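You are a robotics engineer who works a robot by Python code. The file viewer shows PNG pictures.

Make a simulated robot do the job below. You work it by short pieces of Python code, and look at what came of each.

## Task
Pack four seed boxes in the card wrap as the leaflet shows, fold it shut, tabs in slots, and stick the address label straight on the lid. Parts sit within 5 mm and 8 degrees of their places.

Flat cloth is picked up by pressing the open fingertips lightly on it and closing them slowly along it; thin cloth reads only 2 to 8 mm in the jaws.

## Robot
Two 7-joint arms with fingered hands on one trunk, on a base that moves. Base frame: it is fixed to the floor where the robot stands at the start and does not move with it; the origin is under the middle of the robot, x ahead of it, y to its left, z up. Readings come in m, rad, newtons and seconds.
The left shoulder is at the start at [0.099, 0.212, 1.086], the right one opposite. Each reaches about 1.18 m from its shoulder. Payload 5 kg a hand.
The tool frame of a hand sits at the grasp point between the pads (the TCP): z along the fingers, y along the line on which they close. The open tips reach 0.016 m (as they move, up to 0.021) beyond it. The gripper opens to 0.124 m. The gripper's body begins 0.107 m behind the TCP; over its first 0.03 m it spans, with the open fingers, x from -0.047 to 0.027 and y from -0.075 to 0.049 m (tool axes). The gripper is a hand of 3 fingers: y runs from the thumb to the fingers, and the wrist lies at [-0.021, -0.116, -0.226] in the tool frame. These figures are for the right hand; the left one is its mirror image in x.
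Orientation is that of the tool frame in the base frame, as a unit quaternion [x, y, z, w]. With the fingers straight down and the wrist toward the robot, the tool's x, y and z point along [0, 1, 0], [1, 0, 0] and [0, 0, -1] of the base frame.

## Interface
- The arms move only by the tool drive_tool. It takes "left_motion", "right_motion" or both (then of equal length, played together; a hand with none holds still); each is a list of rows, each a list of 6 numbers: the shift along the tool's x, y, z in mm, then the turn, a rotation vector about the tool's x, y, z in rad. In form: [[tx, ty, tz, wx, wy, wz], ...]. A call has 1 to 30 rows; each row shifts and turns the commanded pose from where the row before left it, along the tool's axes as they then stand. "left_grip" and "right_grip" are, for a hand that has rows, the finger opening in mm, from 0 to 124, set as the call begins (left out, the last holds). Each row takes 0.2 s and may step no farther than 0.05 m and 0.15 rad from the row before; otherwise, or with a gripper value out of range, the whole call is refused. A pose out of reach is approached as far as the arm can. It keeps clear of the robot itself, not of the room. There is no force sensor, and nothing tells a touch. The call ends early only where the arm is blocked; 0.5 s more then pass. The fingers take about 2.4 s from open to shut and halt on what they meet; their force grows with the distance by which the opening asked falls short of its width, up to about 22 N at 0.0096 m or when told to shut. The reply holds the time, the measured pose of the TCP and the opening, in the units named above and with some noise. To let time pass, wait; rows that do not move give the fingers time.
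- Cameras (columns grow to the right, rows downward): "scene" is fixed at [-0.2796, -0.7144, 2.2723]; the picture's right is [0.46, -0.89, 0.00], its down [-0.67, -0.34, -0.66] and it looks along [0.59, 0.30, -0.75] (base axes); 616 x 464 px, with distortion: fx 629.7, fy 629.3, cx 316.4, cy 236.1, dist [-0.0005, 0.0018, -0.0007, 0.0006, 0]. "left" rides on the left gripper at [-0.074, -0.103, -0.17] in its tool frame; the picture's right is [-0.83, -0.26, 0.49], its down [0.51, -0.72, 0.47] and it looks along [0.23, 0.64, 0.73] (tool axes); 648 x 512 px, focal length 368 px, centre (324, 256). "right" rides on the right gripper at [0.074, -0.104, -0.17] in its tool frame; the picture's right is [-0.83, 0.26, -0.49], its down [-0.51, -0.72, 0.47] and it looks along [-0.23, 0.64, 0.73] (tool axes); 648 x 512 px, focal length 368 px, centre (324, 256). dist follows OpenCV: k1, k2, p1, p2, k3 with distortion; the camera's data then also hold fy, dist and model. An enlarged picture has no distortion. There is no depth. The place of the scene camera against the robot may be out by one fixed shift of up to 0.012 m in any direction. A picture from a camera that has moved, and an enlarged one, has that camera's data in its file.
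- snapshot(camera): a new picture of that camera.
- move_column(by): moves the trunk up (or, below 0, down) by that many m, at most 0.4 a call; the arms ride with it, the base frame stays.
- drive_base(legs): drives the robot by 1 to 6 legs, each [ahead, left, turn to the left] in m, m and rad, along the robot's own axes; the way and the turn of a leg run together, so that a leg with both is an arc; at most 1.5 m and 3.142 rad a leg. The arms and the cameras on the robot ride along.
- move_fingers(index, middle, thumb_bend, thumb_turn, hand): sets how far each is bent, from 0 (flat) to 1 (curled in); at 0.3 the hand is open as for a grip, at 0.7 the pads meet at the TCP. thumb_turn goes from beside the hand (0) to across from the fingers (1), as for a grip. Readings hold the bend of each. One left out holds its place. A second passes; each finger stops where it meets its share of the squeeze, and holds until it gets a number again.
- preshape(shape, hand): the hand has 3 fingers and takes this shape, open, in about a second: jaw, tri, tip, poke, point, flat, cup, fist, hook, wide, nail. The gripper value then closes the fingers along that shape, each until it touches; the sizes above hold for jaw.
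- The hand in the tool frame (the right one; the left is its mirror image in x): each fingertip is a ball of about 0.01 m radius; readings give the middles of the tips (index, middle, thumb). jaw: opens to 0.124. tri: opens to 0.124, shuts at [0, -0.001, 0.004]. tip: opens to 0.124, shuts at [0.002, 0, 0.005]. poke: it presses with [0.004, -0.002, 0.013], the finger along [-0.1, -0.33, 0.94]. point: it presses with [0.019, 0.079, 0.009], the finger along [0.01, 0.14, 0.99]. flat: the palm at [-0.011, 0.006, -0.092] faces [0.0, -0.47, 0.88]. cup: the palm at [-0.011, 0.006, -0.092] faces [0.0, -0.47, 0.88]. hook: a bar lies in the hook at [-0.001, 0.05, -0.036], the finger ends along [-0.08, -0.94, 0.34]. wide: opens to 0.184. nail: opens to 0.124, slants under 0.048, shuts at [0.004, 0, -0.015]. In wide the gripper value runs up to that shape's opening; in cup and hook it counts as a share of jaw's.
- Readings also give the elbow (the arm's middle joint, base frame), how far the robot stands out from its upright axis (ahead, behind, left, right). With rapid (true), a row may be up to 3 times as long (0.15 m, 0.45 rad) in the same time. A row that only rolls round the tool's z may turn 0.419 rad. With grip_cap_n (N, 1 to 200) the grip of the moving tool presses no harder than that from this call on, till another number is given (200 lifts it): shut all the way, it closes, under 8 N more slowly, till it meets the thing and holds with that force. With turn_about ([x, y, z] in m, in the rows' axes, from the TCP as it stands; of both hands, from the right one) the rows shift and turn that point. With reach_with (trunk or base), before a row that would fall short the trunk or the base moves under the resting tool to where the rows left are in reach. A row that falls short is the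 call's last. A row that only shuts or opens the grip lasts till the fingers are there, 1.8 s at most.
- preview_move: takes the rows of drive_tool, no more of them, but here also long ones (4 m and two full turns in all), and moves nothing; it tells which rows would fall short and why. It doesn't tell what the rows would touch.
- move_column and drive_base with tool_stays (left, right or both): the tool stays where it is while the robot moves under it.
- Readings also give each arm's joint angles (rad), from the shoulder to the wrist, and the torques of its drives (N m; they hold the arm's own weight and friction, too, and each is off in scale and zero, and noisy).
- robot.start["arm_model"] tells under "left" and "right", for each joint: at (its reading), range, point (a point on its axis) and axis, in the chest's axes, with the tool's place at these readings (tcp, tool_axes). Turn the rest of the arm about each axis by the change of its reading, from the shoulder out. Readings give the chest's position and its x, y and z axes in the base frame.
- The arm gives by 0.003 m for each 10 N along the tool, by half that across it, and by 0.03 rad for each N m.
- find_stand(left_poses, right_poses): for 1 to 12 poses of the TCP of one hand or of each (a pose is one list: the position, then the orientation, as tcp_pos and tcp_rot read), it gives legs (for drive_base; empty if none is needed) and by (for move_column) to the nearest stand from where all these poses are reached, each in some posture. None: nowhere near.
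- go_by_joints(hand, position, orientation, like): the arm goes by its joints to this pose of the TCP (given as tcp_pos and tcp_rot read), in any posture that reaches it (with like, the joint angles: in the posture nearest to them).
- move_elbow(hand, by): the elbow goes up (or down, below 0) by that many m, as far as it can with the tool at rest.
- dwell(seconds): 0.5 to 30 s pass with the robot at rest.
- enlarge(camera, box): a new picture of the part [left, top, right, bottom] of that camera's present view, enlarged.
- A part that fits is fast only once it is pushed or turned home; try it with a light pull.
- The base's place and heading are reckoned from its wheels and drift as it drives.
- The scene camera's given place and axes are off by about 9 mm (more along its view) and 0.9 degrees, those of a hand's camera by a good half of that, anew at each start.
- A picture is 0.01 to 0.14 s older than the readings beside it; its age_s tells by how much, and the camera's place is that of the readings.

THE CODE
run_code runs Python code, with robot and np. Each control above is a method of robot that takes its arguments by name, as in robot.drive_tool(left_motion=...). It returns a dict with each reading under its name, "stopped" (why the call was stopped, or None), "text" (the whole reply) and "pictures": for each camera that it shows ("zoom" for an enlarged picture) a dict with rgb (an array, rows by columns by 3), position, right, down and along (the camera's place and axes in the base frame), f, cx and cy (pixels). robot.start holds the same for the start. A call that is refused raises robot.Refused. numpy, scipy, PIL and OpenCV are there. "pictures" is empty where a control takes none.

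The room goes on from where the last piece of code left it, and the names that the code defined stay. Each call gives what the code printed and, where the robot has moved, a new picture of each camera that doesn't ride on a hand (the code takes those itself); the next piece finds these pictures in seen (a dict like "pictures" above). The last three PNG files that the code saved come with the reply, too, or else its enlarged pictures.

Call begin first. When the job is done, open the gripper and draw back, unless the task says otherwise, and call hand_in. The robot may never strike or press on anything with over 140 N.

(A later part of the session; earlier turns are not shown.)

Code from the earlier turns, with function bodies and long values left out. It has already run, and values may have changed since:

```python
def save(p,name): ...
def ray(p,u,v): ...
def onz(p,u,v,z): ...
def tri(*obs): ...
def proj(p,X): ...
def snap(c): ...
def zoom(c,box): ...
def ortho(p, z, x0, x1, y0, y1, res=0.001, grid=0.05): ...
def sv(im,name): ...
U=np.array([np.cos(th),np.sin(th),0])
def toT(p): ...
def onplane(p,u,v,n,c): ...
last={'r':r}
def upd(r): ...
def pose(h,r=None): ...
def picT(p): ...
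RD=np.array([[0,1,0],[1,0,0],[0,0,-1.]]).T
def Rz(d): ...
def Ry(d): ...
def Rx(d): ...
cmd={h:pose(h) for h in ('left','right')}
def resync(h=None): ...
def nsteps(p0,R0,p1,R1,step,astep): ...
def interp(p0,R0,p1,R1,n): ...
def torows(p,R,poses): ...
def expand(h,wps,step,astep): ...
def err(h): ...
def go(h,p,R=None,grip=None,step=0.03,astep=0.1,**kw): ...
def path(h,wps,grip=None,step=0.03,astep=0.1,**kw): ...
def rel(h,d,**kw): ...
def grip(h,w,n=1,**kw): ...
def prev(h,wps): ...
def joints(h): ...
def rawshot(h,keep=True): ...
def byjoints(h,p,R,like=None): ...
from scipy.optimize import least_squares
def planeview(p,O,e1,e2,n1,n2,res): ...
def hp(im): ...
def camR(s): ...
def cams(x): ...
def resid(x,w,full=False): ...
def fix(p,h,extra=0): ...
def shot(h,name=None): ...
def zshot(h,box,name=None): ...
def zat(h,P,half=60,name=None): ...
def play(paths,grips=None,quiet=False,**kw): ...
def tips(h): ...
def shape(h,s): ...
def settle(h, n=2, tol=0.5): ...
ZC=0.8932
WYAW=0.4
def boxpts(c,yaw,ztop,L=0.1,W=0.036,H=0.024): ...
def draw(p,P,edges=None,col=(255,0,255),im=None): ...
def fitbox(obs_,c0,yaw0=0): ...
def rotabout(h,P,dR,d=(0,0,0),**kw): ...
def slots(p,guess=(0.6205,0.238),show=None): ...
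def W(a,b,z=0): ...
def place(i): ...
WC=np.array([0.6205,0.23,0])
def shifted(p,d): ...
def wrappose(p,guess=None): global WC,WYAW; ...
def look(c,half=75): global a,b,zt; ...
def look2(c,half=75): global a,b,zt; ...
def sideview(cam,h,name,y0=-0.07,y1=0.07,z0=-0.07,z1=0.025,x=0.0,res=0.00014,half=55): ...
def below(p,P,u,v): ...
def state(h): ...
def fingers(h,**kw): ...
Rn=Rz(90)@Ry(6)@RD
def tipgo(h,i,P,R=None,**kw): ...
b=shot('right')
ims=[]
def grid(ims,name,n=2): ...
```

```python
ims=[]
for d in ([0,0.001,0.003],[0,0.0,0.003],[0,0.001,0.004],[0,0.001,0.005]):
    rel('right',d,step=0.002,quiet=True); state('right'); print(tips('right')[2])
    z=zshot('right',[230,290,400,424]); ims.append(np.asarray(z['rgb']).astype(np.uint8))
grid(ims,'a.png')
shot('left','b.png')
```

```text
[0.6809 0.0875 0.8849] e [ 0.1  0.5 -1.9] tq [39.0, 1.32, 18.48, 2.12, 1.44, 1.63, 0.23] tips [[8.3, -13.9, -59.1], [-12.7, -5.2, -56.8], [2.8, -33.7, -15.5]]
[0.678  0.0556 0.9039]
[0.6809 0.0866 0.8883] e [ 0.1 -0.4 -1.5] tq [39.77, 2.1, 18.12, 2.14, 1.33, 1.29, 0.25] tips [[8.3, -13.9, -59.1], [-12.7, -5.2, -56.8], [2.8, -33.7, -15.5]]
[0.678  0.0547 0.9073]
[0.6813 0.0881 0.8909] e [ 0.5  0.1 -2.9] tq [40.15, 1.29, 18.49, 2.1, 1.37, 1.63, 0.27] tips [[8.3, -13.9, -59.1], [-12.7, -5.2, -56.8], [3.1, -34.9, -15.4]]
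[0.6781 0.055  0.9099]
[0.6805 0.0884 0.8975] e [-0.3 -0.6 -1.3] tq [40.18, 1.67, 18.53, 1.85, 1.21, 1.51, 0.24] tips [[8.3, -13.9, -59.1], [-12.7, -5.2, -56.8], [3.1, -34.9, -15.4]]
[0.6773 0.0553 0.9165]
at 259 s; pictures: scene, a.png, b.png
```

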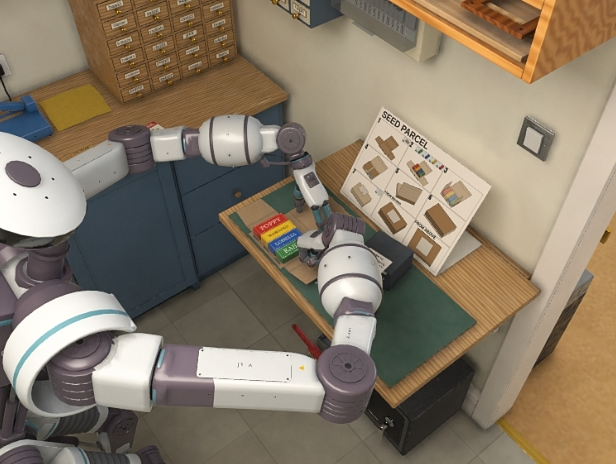

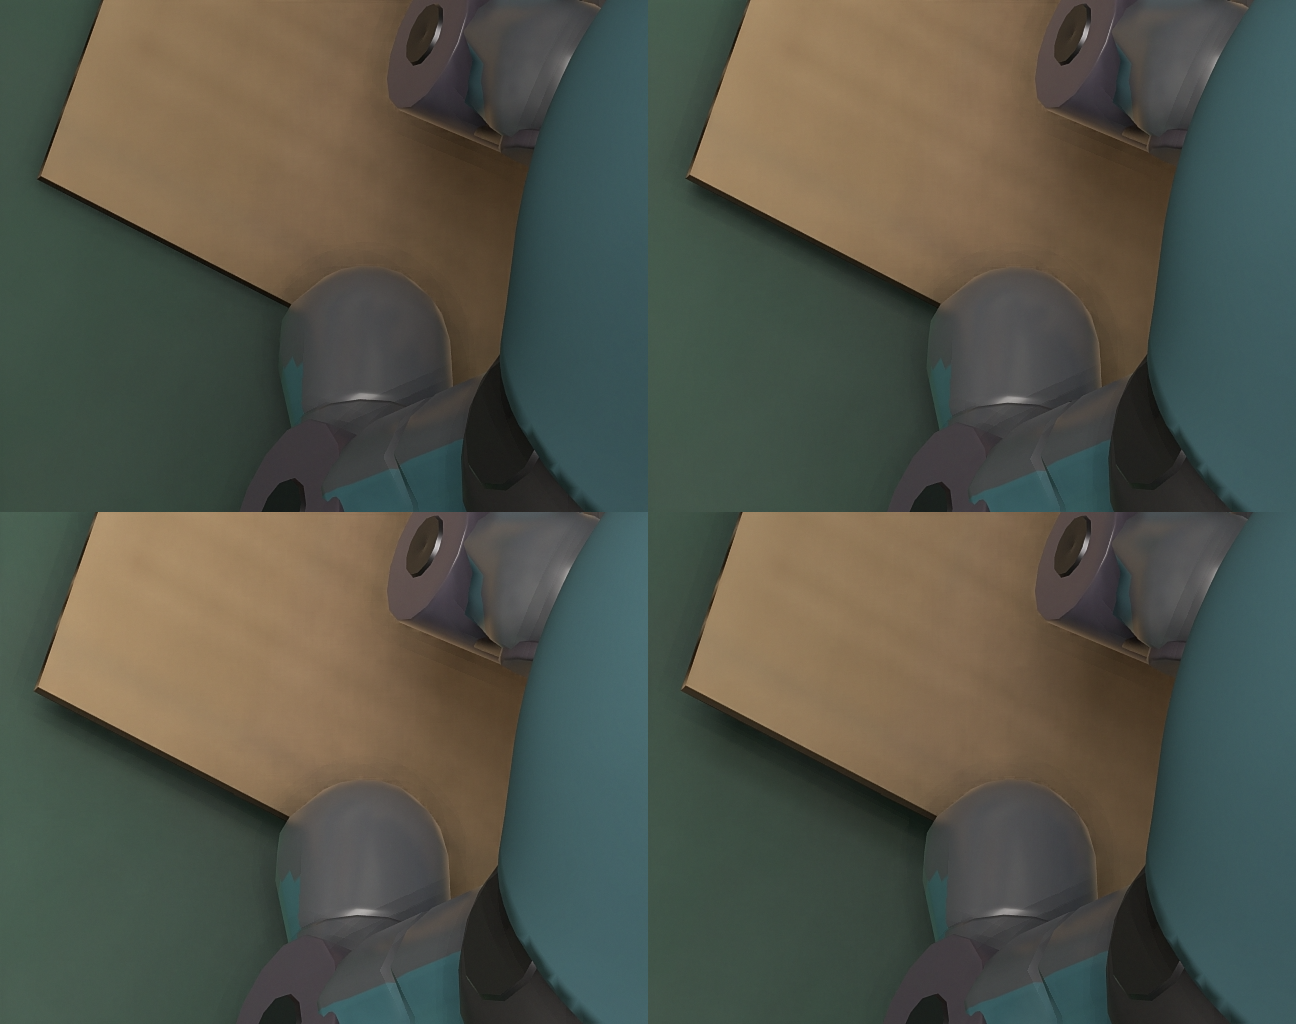

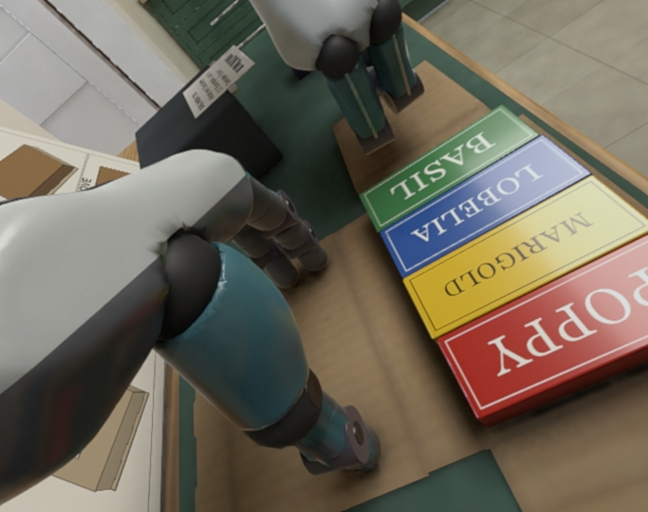

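```python
def edgepath(h,E0,H,a0,a1,sgn,rot,n,r1=None):
    # the point E0 (held edge) goes round the hinge H (axis along u) from angle a0 to a1; the hand turns by rot in all
    p0,R0=cmd[h]; r0=np.hypot(E0[1]-H[1],E0[2]-H[2]); r1=r1 or r0; out=[]
    for i in range(1,n+1):
        t=i/n; an=np.radians(a0+(a1-a0)*t); r_=r0+(r1-r0)*t
        E=np.array([E0[0],H[1]-sgn*r_*np.cos(an),H[2]+r_*np.sin(an)]); dR=Rx(-sgn*rot*t)
        out.append((E+dR@(p0-E0),dR@R0))
    return out,E
b=shot('right')
E0=tips('right')[2]+[0,0.007,-0.010]; print(E0)
H2=np.array([0.677,E0[1]+np.sqrt(0.071**2-(E0[2]-0.8925)**2),0.8925]); a0=np.degrees(np.arcsin((E0[2]-0.8925)/0.071)); print(H2,a0)
ps,E=edgepath('right',E0,H2,a0,30,1,10,6); play({'right':ps}); state('right')
zshot('right',[200,230,440,420],'a.png')
ps,E=edgepath('right',E,H2,30,50,1,12,6); play({'right':ps}); state('right')
zshot('right',[200,230,440,420],'b.png'); zshot('left',[280,0,540,210],'c.png')
```

```text
[0.6773 0.0623 0.9065]
[0.677  0.1319 0.8925] 11.368249707972168
right at [0.6808 0.0964 0.9135] err [ 0.   1.1 -2.3] [ 0.1 -0.2  0.1] w 0.0332
[0.6808 0.0964 0.9135] e [ 0.   1.1 -2.3] tq [40.36, -0.61, 18.18, 0.73, 1.19, 1.46, 0.2] tips [[8.3, -13.9, -59.1], [-12.7, -5.2, -56.8], [3.5, -35.1, -16.3]]
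right at [0.681  0.109  0.9276] err [ 0.2  0.9 -2.1] [ 0.2  0.  -0.1] w 0.0331
[0.681  0.109  0.9276] e [ 0.2  0.9 -2.1] tq [41.6, -0.46, 17.44, -0.05, 0.81, 0.86, 0.23] tips [[8.3, -13.9, -59.1], [-12.7, -5.2, -56.8], [2.6, -34.7, -16.0]]
at 262 s; pictures: scene, a.png, b.png, c.png
```

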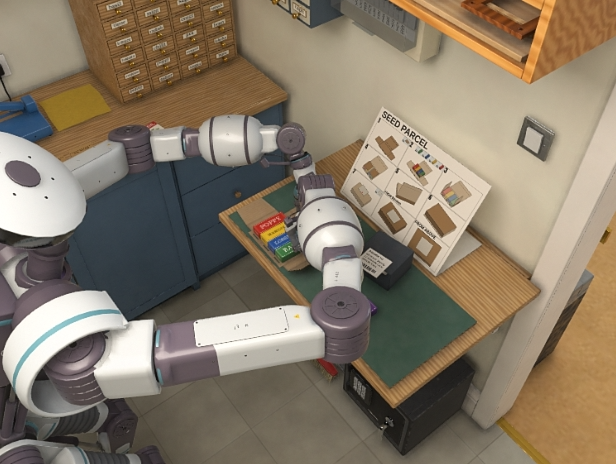

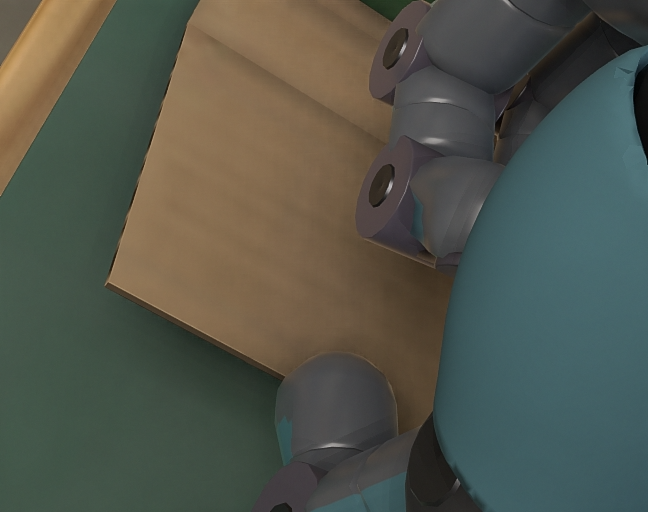

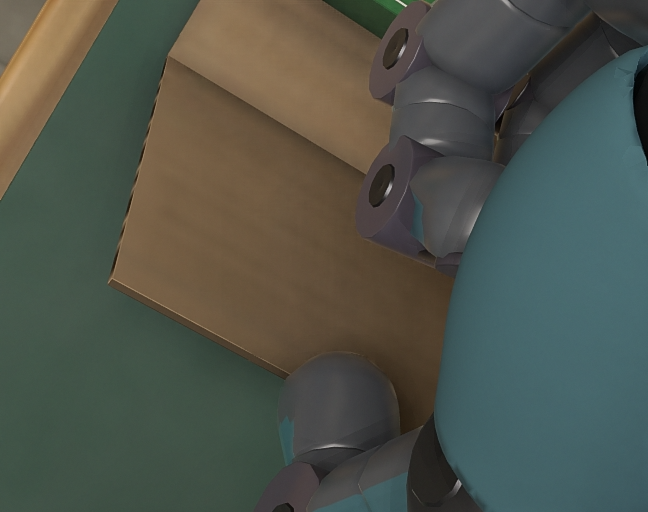

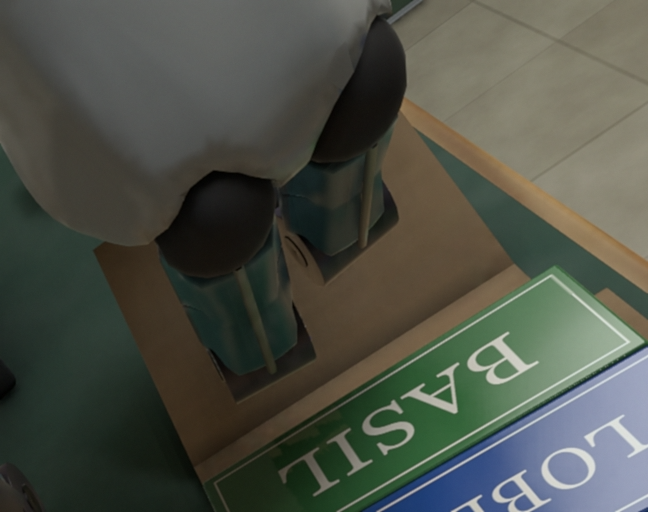

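```python
b=zshot('right',[200,230,440,420]); a=zshot('left',[280,0,540,210])
print('tip near',tri((b,113,277),(a,401,111)),'h2 near',tri((b,169,52),(a,515,264)))
ps,E=edgepath('right',E,H2,50,72,1,6,7); play({'right':ps}); state('right')
b=zshot('right',[200,230,440,420],'a.png')
rel('right',[0,-0.02,0.003],step=0.004); upd(robot.dwell(seconds=1))
b=zshot('right',[160,190,440,420],'b.png'); a=zshot('left',[280,0,540,210],'c.png')
```

```text
tip near (array([0.6304, 0.0905, 0.9282]), [4.2, 4.2]) h2 near (array([0.6246, 0.1388, 0.8958]), [0.2, 0.2])
right at [0.6803 0.1314 0.9396] err [-0.5  1.5 -1.1] [0.1 0.1 0. ] w 0.0327
[0.6803 0.1314 0.9396] e [-0.5  1.5 -1.1] tq [42.38, 0.31, 16.5, -0.6, 0.76, 0.61, 0.23] tips [[8.3, -13.9, -59.1], [-12.7, -5.2, -56.8], [2.0, -34.3, -15.4]]
right at [0.6816 0.1111 0.9432] err [ 0.8  1.2 -0.5] [ 0.2  0.1 -0.1] w 0.032
at 267 s; pictures: scene, a.png, b.png, c.png
```

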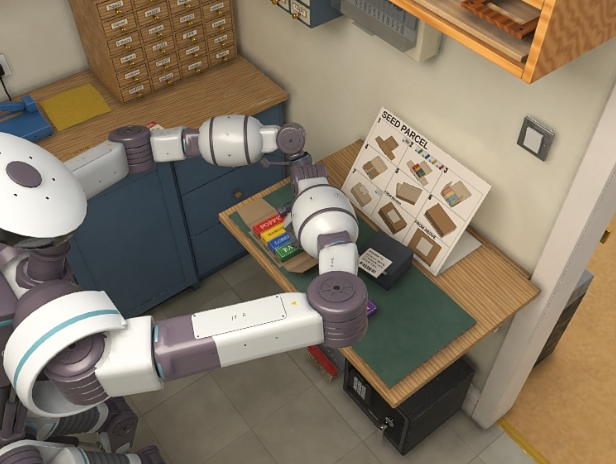

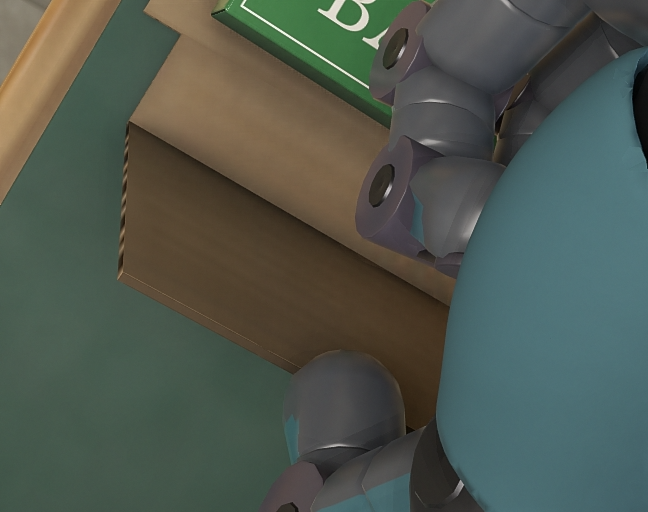

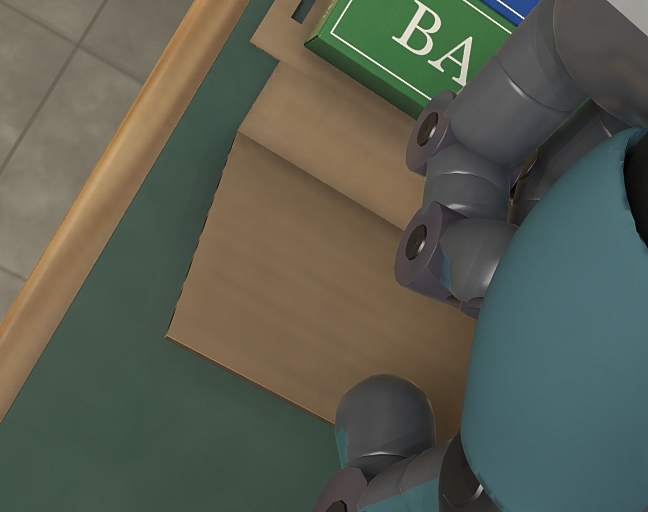

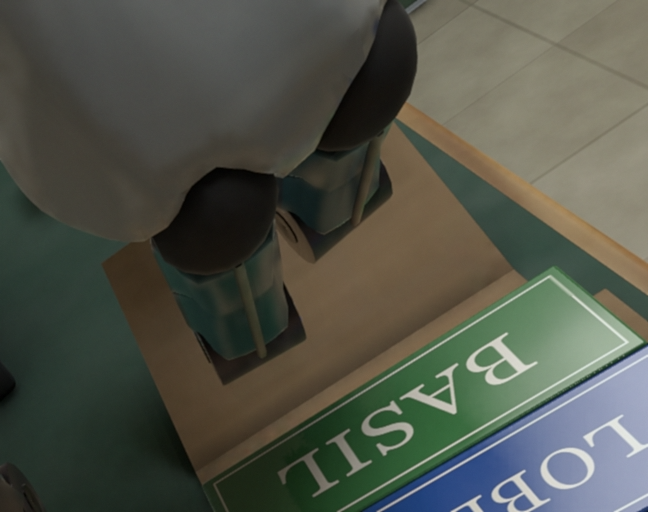

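```python
print('tip near',tri((b,169,334),(a,397,121)),'h2 near',tri((b,238,129),(a,513,270)))
print(onplane(b,169,334,U,0.632), onplane(b,238,129,U,0.6246), onz(b,279,60,ZC), onz(b,251,41,ZC))
print(onplane(a,102,262,U,0.724))
print(tips('right'))
shot('left','a.png'); shot('right','b.png')
```

```text
tip near (array([0.6303, 0.0815, 0.9208]), [5.4, 5.4]) h2 near (array([0.6253, 0.1378, 0.8925]), [0.1, 0.1])
[ 0.6921 -0.003   0.4727] [ 0.8321  0.325  -1.8914] [0.6254 0.1627 0.8932] [0.6151 0.1632 0.8932]
[ 0.73   -0.1426  0.8179]
[[0.6733 0.1324 0.9998]
 [0.6943 0.1383 0.993 ]
 [0.6783 0.093  0.9756]]
at 267 s; pictures: a.png, b.png
```

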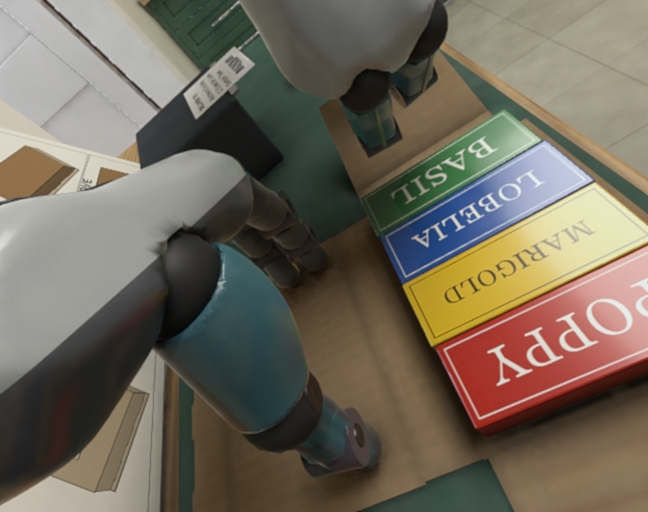

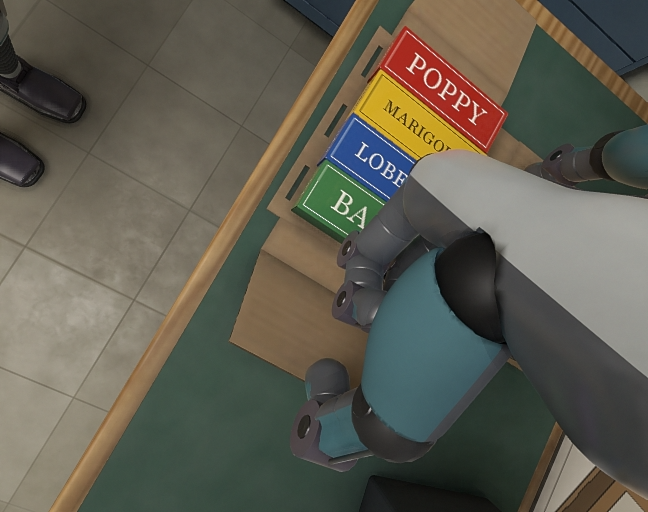

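```python
b0=shot('right'); print(onz(b0,80,108,0.03),onz(b0,35,170,0.03), toT(np.r_[last['r']['robot x, y, heading'][:2],0]))
zshot('right',[0,0,260,205],'a.png')
save(zoom('scene',[0,200,350,464]),'b.png')
```

```text
[0.0896 0.2741 0.03  ] [0.0876 0.0745 0.03  ] [-0.0249  0.1655  0.    ]
at 267 s; pictures: a.png, b.png
```

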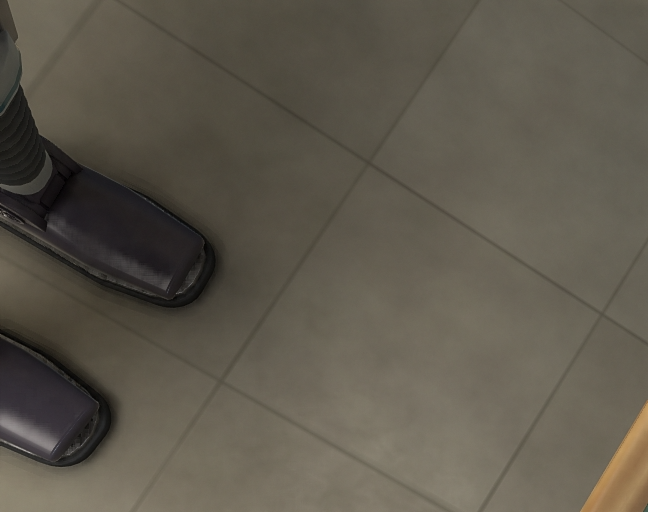

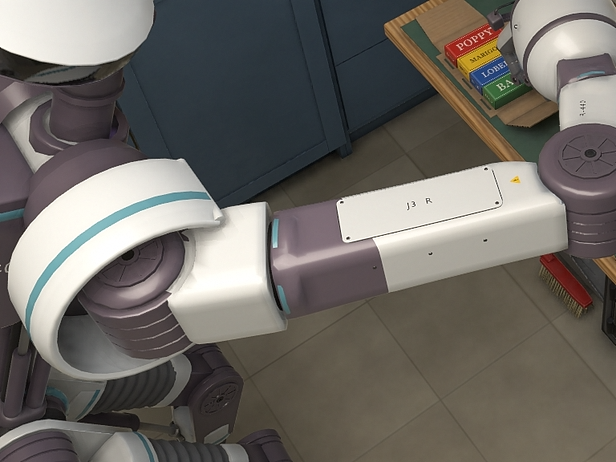

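```python
go('right',[0.66,0.07,1.02],Rz(90)@RD)
shape('right','jaw'); grip('right',124); upd(robot.dwell(seconds=0.5))
fingers('right',index=0.95,middle=0.95); upd(robot.dwell(seconds=1.0)); state('right')
go('right',[0.66,0.06,1.0],Rz(70)@RD)
upd(robot.dwell(seconds=0.5))
b=shot('right','a.png'); wrappose(zat('right',[0.63,0.24,0.9],100))
b=zat('right',[0.66,0.12,0.91],80,'b.png'); a=zat('left',[0.68,0.12,0.91],90,'c.png')
```

```text
right at [0.6597 0.073  1.0194] err [-0.3  3.  -0.6] [ 0.1 -0.1  0.2] w 0.032
right at [0.6595 0.0724 1.0194] err [-0.5  2.4 -0.6] [ 0.  -0.1  0.2] w 0.118
[0.6599 0.0727 1.0181] e [-0.1  2.7 -1.9] tq [37.38, 3.12, 17.86, 0.14, 1.19, 0.95, 0.26] tips [[8.7, -6.5, -2.1], [-13.4, -10.2, -26.3], [0.1, -72.5, 1.8]]
right at [0.6589 0.0629 0.9984] err [-1.1  2.9 -1.6] [-0.   0.1 -0.1] w 0.0451
wrap [0.6233 0.2413 0.    ] -0.8790942211729807
at 275 s; pictures: scene, a.png, b.png, c.png
```

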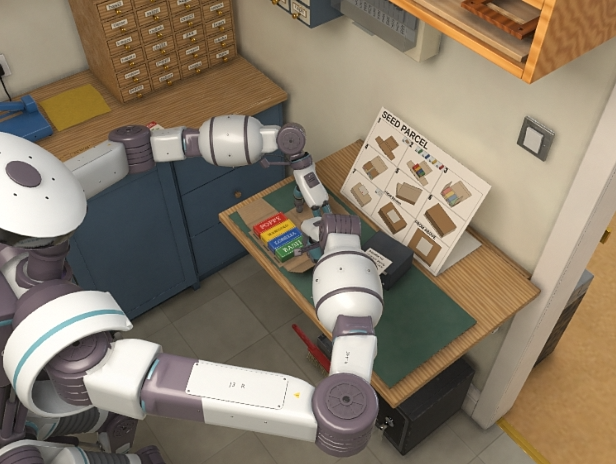

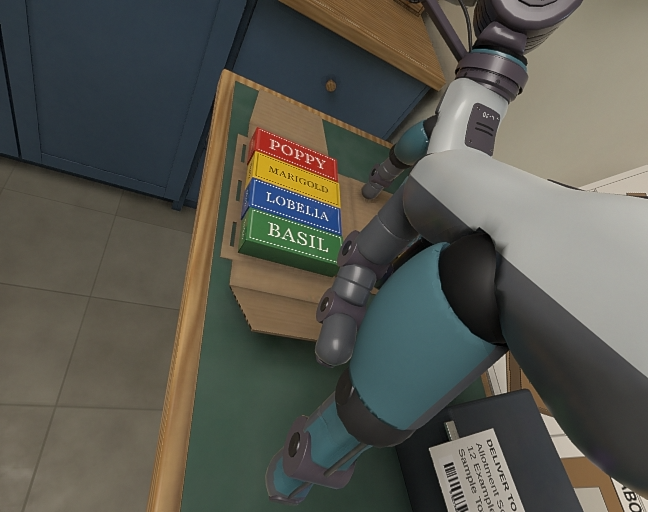

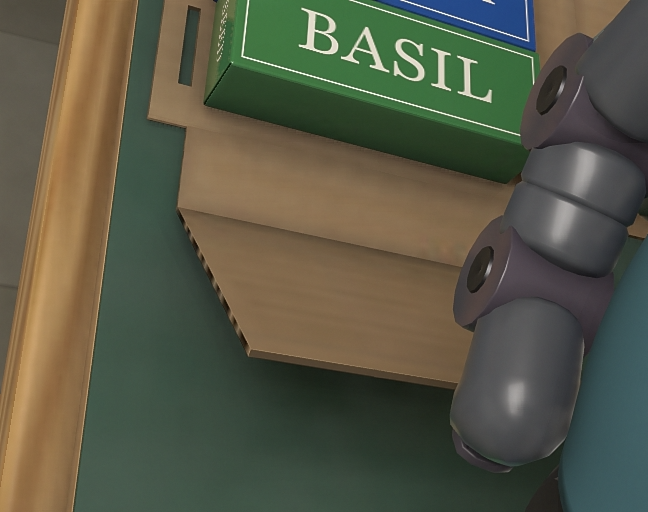

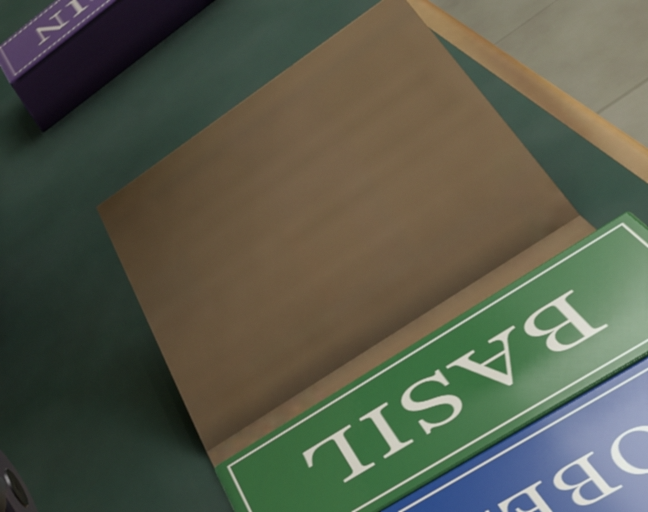

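```python
ZH=0.8925
def side_pts(s,t1,t2):
    # s=+1 left, -1 right. points: h1 near, h1 far, h2 near, h2 far, tip near, tip far
    t1,t2=np.radians([t1,t2]); h1=np.array([0.080,ZH]); h2=h1+0.027*np.array([np.cos(t1),np.sin(t1)]); tp=h2+0.0715*np.array([np.cos(t1+t2),np.sin(t1+t2)])
    return np.array([W(a_,s*q[0],q[1]) for q,aa in ((h1,(0.0025,0.1085)),(h2,(0.0025,0.1085)),(tp,(0.0105,0.1005))) for a_ in aa])
SE=[(0,1),(2,3),(4,5),(0,2),(2,4),(1,3),(3,5)]
def lid_2d(t3,t4,t5):
    t=np.radians(np.cumsum([t3,t4,t5])); q=[np.array([0.1105,ZH])]
    for L,an in zip((0.0288,0.110,0.0275),t): q.append(q[-1]+L*np.array([np.cos(an),np.sin(an)]))
    return np.array(q)
def lid_pts(t3,t4,t5):
    # points: h3 L,R; h4 L,R; h5 L,R; end L,R
    return np.array([W(q[0],s*0.081,q[1]) for q in lid_2d(t3,t4,t5) for s in (1,-1)])
LE=[(0,1),(2,3),(4,5),(6,7),(0,2),(2,4),(4,6),(1,3),(3,5),(5,7)]
def fitang(fn,obs_,x0):
    def f_(q):
        P=fn(*q); return np.concatenate([(proj(p_,P[i])[0]-uv)/p_['f']*np.linalg.norm(P[i]-p_['position'])*1000 for p_,i,uv in obs_])
    s=least_squares(f_,np.array(x0,float)); print('angles',s.x,'res mm',np.round(s.fun,1)); return s.x
q=fitang(lambda *t:side_pts(-1,*t),[(b,2,(179,208)),(b,4,(250,352)),(a,5,(97,208)),(a,2,(580,214))],[5,30])
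sv(draw(b,side_pts(-1,*q),SE),'a.png')
state('right'); fingers('right',index=0.95,middle=0.95); state('right'); upd(robot.dwell(seconds=1.5)); state('right'); print(last['r']['right_bend'])
```

```text
angles [-6.0671 47.4635] res mm [-1.6  2.3 -0.6  0.1  0.1 -1.2 -1.  -0.3]
[0.6592 0.0629 0.9982] e [-0.8  2.9 -1.8] tq [35.39, 2.75, 18.02, 0.14, 0.85, 1.3, 0.19] tips [[6.8, -19.6, -24.3], [-13.6, -14.5, -58.7], [-0.2, -73.3, 2.3]]
[0.6591 0.063  0.9983] e [-0.9  3.  -1.7] tq [35.25, 2.72, 17.87, 0.15, 0.8, 1.26, 0.24] tips [[6.8, -20.6, -41.8], [-14.2, -13.6, -60.6], [-0.2, -73.3, 2.3]]
[0.6591 0.0629 0.9983] e [-0.9  2.9 -1.7] tq [35.35, 2.61, 17.94, 0.05, 0.83, 1.23, 0.23] tips [[7.9, -15.2, -59.0], [-14.2, -13.6, -60.6], [-0.2, -73.3, 2.3]]
[0.95, 0.95, 0.33, 0.99]
at 278 s; pictures: scene, a.png
```

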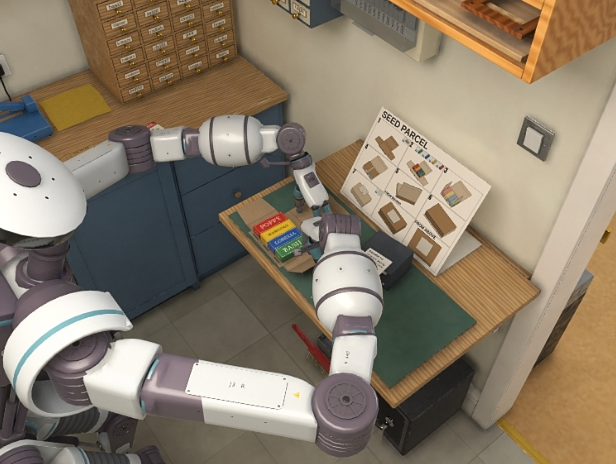

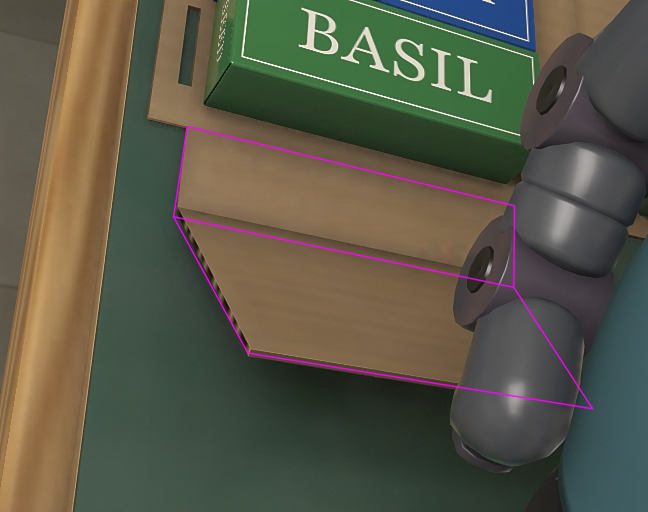

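```python
def tippath(h,i,pts,R=None,**kw):
    R=cmd[h][1] if R is None else R; t=R@np.array(last['r'][h+'_fingertips'][i])
    return path(h,[(np.array(P)-t,R) for P in pts],**kw)
def sideP(s,out,up,a_=0.055,b0=0.1062): return W(a_,s*(b0+out/1000),ZH+up/1000)
def arc2(thd):
    t=np.radians(thd)
    if thd<=90: return 71.5*np.cos(t)+11,71.5*np.sin(t)-6
    x_=65.5-(thd-90)*0.16
    return x_*np.cos(t)+11.3*np.sin(t),x_*np.sin(t)-11.3*np.cos(t)
Rs=Rz(90+WYAW)@RD
tippath('right',2,[sideP(-1,78,90),sideP(-1,78,41)],Rs,step=0.015)
zshot('right',[160,260,460,500],'a.png')
tippath('right',2,[sideP(-1,*arc2(t)) for t in range(41,91,5)],step=0.006); state('right')
zshot('right',[160,260,460,500],'b.png')
tippath('right',2,[sideP(-1,*arc2(t)) for t in range(92,123,5)],step=0.006); state('right')
b=zshot('right',[160,260,460,500],'c.png')
```

```text
right at [0.6775 0.1315 0.9363] err [1.2 1.9 0.5] [ 0.2 -0.1 -0. ] w 0.0702
right at [0.6784 0.192  0.96  ] err [1.1 1.6 0.7] [ 0.2 -0.1 -0. ] w 0.0703
[0.6784 0.192  0.96  ] e [1.1 1.6 0.7] tq [40.69, 2.34, 18.49, 1.31, 1.1, 1.21, 0.23] tips [[8.2, -14.1, -59.2], [-14.2, -13.6, -60.6], [0.1, -72.9, 1.9]]
right at [0.6783 0.231  0.9509] err [ 0.1  1.4 -0.7] [ 0.1  0.  -0. ] w 0.0705
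[0.6783 0.231  0.9509] e [ 0.1  1.4 -0.7] tq [41.23, 0.81, 17.99, 1.1, 0.99, 1.32, 0.3] tips [[8.2, -14.1, -59.2], [-14.2, -13.6, -60.6], [0.1, -72.9, 1.9]]
at 287 s; pictures: scene, a.png, b.png, c.png
```

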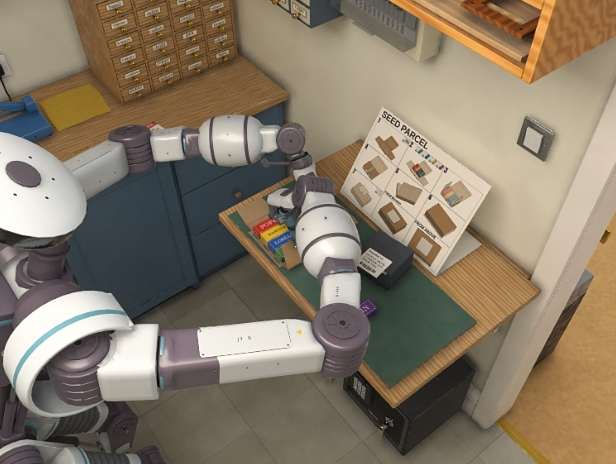

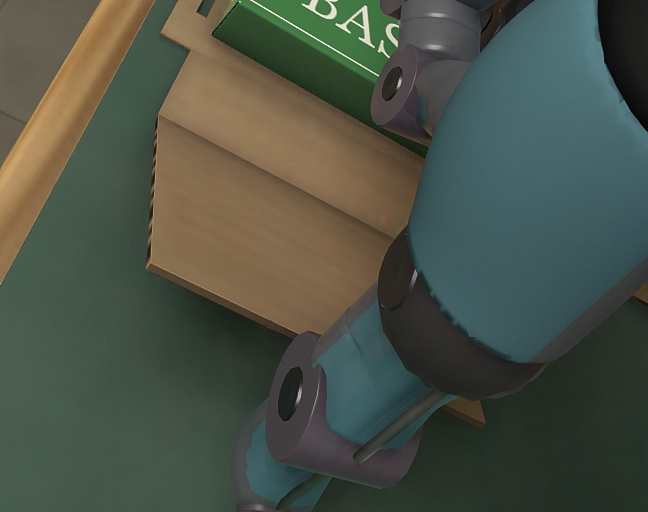

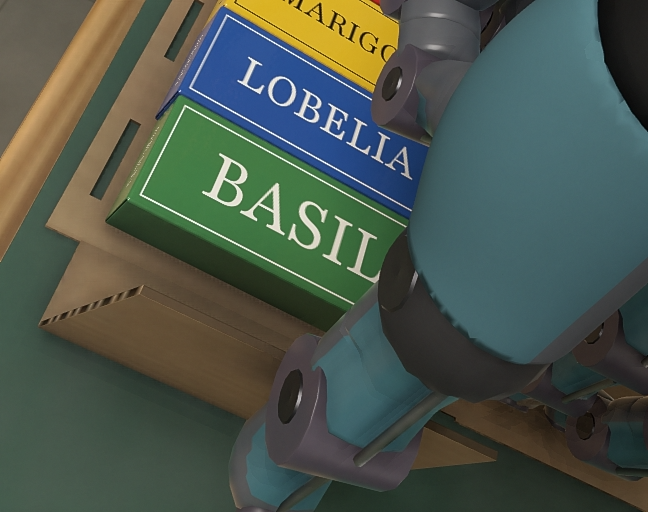

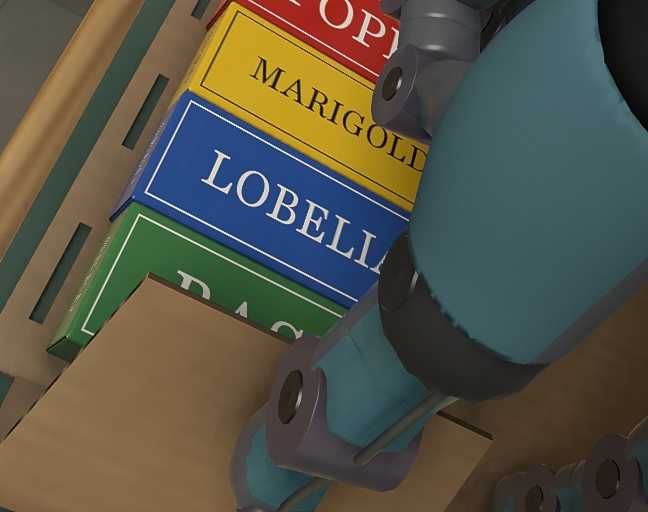

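```python
b2=zshot('right',[110,260,430,512],'a.png'); a=zat('left',[0.68,0.17,0.92],100,'b.png')
print(slots(shot('right'),(WC[0],WC[1])))
print(onz(b,60,272,ZC),onz(b,146,111,ZC),W(0,-0.054),W(0,0))
q=fitang(lambda *t:side_pts(-1,*t),[(b,4,(149,273)),(b,5,(492,439))],[5,120])
sv(draw(b2,side_pts(-1,*q),SE),'a.png'); sv(draw(a,side_pts(-1,*q),SE),'b.png')
```

```text
[[0.6243 0.2984 0.0254 0.003 ]
 [0.6235 0.2442 0.0266 0.0034]
 [0.6226 0.1901 0.027  0.0034]]
[0.6227 0.1899 0.8932] [0.6239 0.2443 0.8932] [0.6224 0.1873 0.    ] [0.6233 0.2413 0.    ]
angles [ 20.6795 105.5725] res mm [-0.3  0.3  0.2 -0.3]
at 287 s; pictures: a.png, b.png
```

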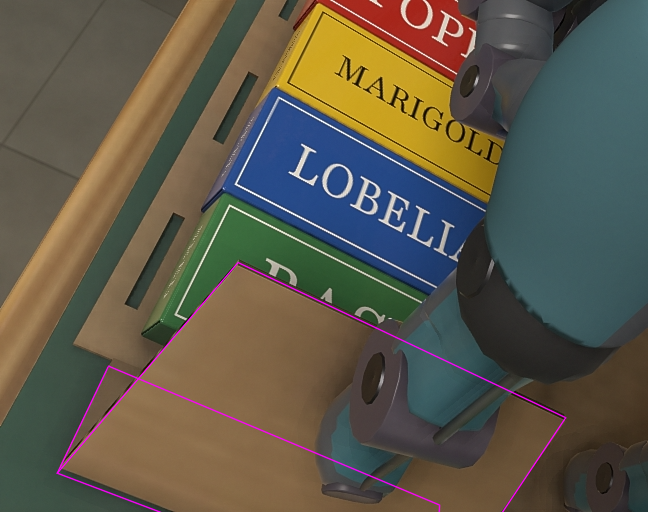

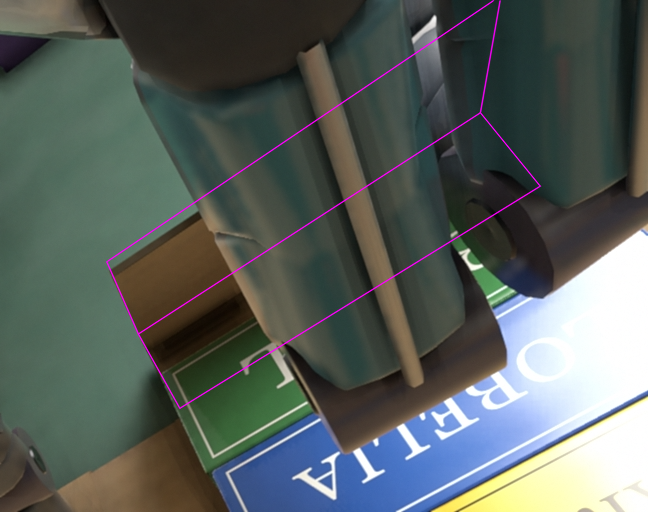

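```python
WC[1]=0.2435
tippath('right',2,[sideP(-1,*arc2(t)) for t in range(125,135,3)],step=0.006); state('right')
upd(robot.dwell(seconds=0.5))
b=zshot('right',[110,260,430,512],'a.png')
tippath('right',2,[sideP(-1,*arc2(t)) for t in (120,105,92)]+[sideP(-1,28,62)],step=0.012); upd(robot.dwell(seconds=1.0))
b2=zshot('right',[110,260,430,512],'b.png'); a=zat('left',[0.68,0.15,0.92],110,'c.png')
```

```text
right at [0.6791 0.2424 0.9432] err [ 0.8  0.6 -1.1] [ 0.1  0.  -0. ] w 0.0705
[0.6791 0.2424 0.9432] e [ 0.8  0.6 -1.1] tq [42.5, 1.76, 17.74, 1.25, 0.94, 1.33, 0.28] tips [[8.2, -14.1, -59.2], [-14.2, -13.6, -60.6], [0.1, -72.9, 1.9]]
right at [0.676  0.1837 0.9559] err [-1.4  2.3 -0.5] [ 0.2 -0.1 -0. ] w 0.0702
at 291 s; pictures: scene, a.png, b.png, c.png
```

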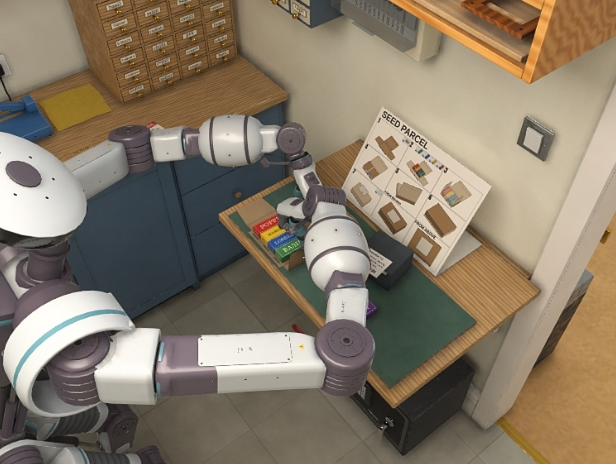

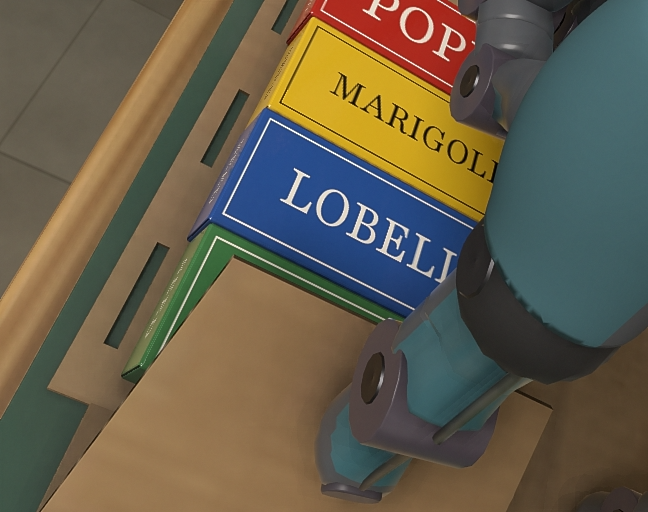

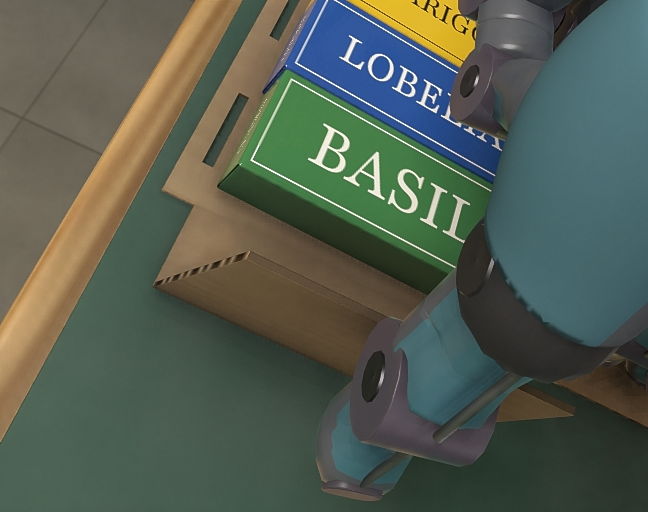

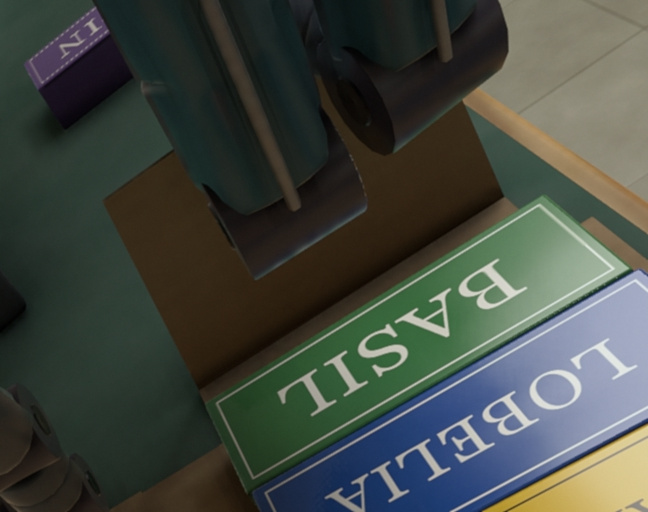

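```python
print(onz(b2,226,129,ZC),W(0,-0.054))
q=fitang(lambda *t:side_pts(-1,*t),[(b2,4,(250,251)),(b2,5,(575,413)),(b2,2,(155,286)),(a,5,(104,201))],[0,90])
def arc1(t1d,t2d=92):
    t1=np.radians(t1d); ab=np.radians(t1d+t2d); x_=max(14-10.3*t1,2)
    o=26.2*(np.cos(t1)-1)+x_*np.cos(ab)+10.8*np.sin(ab); up=26.2*np.sin(t1)+x_*np.sin(ab)-10.8*np.cos(ab)
    return o,up
print([np.round(arc1(t),1) for t in range(0,91,10)])
tippath('right',2,[sideP(-1,22,40),sideP(-1,20,15)],step=0.008); state('right')
zshot('right',[110,260,430,512],'a.png')
tippath('right',2,[sideP(-1,10,14)]+[sideP(-1,*arc1(t,100)) for t in range(0,46,5)],step=0.004); state('right')
b=zshot('right',[110,260,430,512],'b.png'); a=zat('left',[0.68,0.15,0.92],110,'c.png')
```

```text
[0.6238 0.1901 0.8932] [0.6224 0.1895 0.    ]
angles [ 2.3149 85.0103] res mm [-1.3  0.2 -1.1 -1.5 -2.1 -0.  -0.8 -1.5]
[array([10.3, 14.4]), array([ 7.6, 18.7]), array([ 4.5, 22.7]), array([ 1.1, 26.1]), array([-2.7, 29.1]), array([-6.7, 31.7]), array([-10.9,  33.7]), array([-15.8,  35.5]), array([-22.1,  36.8]), array([-28.6,  36.9])]
right at [0.6767 0.1916 0.909 ] err [-0.8  2.2 -0.4] [ 0.1  0.  -0. ] w 0.0702
[0.6767 0.1916 0.909 ] e [-0.8  2.2 -0.4] tq [40.95, 2.29, 18.11, 1.78, 1.04, 1.11, 0.24] tips [[8.2, -14.1, -59.2], [-14.2, -13.6, -60.6], [0.1, -72.9, 1.9]]
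right at [0.6774 0.2169 0.9245] err [-0.6  1.2 -0.7] [ 0.1  0.  -0. ] w 0.0707
[0.6774 0.2169 0.9245] e [-0.6  1.2 -0.7] tq [41.58, 1.51, 17.83, 1.47, 1.04, 1.21, 0.28] tips [[8.2, -14.1, -59.2], [-14.2, -13.6, -60.6], [0.3, -74.3, 1.6]]
at 296 s; pictures: scene, a.png, b.png, c.png
```

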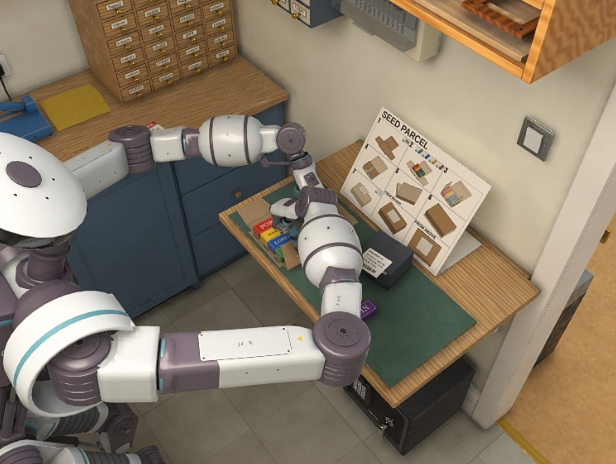

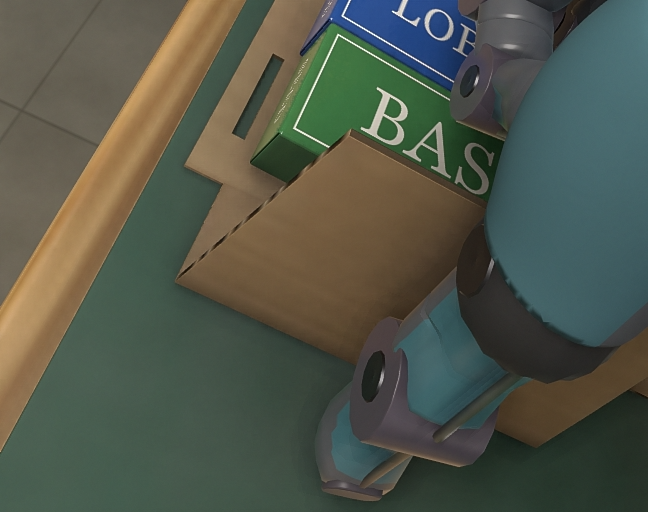

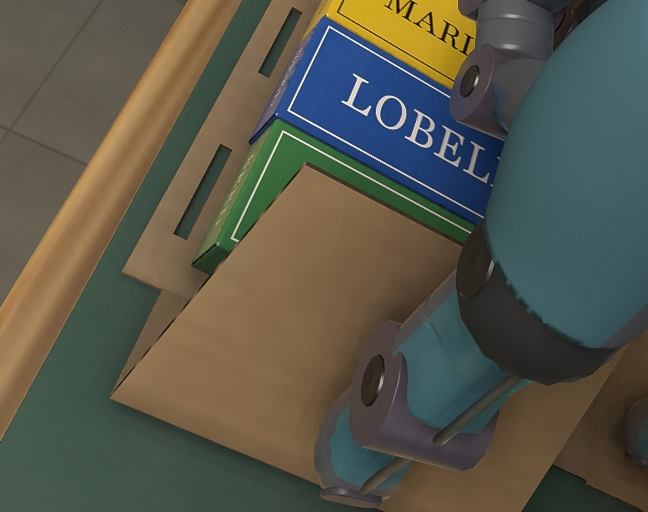

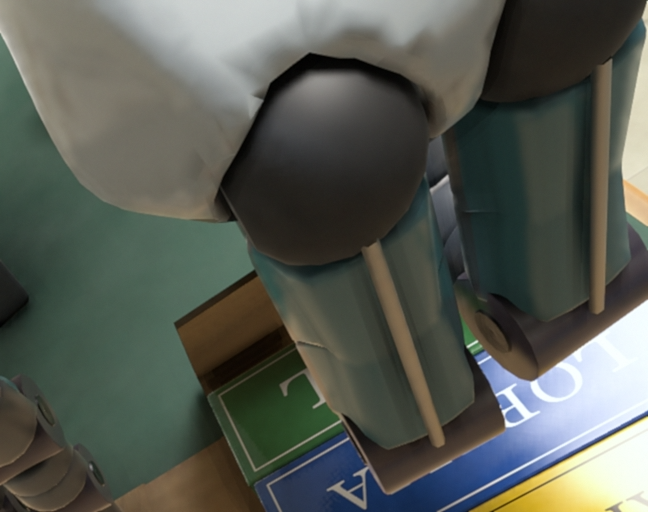

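```python
print(onz(b,203,190,ZC),W(0,-0.054))
q=fitang(lambda *t:side_pts(-1,*t),[(b,4,(305,165)),(b,2,(111,398)),(a,5,(174,324))],[20,100])
sv(draw(b,side_pts(-1,*q),SE),'a.png')
```

```text
[0.6243 0.1905 0.8932] [0.6224 0.1895 0.    ]
angles [ 13.4949 115.3594] res mm [-1.4 -1.2 -2.  -0.8 -0.6 -0.3]
at 296 s; pictures: a.png
```

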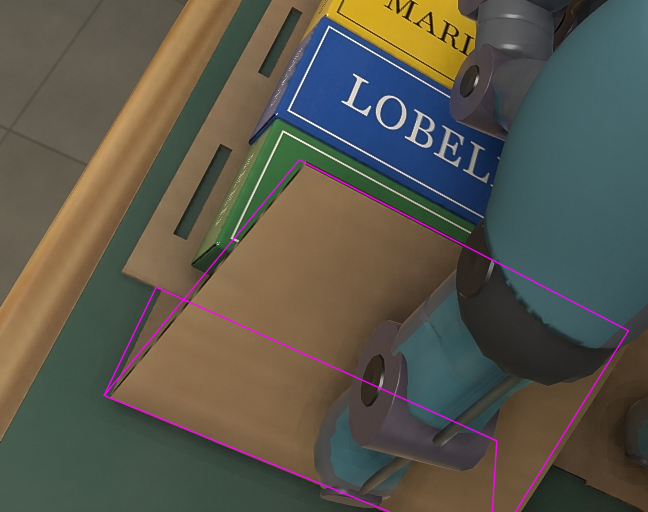

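```python
tippath('right',2,[sideP(-1,-10,40),sideP(-1,-20,52)],step=0.008)
Rs2=Rz(112)@RD
tippath('right',2,[sideP(-1,-20,53)],Rs2); joints('right')
ims=[]
for o,up in ((-36,48),(-46,46),(-54,45.5),(-61,44.5)):
    tippath('right',2,[sideP(-1,o,up)],step=0.004,quiet=True); state('right')
    b=zshot('right',[110,230,470,512]); ims.append(np.asarray(b['rgb']).astype(np.uint8))
grid(ims,'a.png'); shot('left','b.png')
```

```text
right at [0.6781 0.2332 0.947 ] err [-0.3  2.5  0.9] [ 0.1  0.  -0. ] w 0.0708
right at [0.6506 0.2275 0.9453] err [ 1.3  2.  -1.8] [ 0.2 -0.3 -0.1] w 0.0705
right [1.838, 0.522, -1.515, 1.593, 1.946, -1.143, -0.991] elbow [ 0.4763 -0.2456  1.1904]
[0.6498 0.242  0.9441] e [0.1 1.6 1.5] tq [42.27, 1.85, 17.59, 2.09, 1.31, 0.9, 0.17] tips [[8.2, -14.1, -59.2], [-14.2, -13.6, -60.6], [0.0, -73.3, 2.1]]
[0.6505 0.2517 0.9408] e [0.6 1.2 0.2] tq [42.51, 1.34, 17.28, 2.12, 1.31, 1.04, 0.22] tips [[8.2, -14.1, -59.2], [-14.2, -13.6, -60.6], [-0.2, -73.6, 2.5]]
[0.65   0.2604 0.9402] e [ 0.4  1.7 -0.3] tq [42.29, 1.15, 17.16, 1.93, 1.27, 0.73, 0.26] tips [[8.2, -14.1, -59.2], [-14.2, -13.6, -60.6], [-0.2, -73.6, 2.5]]
[0.6504 0.2678 0.9407] e [0.6 2.2 1.2] tq [42.48, 1.32, 17.54, 1.86, 1.37, 1.02, 0.18] tips [[8.2, -14.1, -59.2], [-14.2, -13.6, -60.6], [0.8, -73.6, 1.9]]
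at 303 s; pictures: scene, a.png, b.png
```

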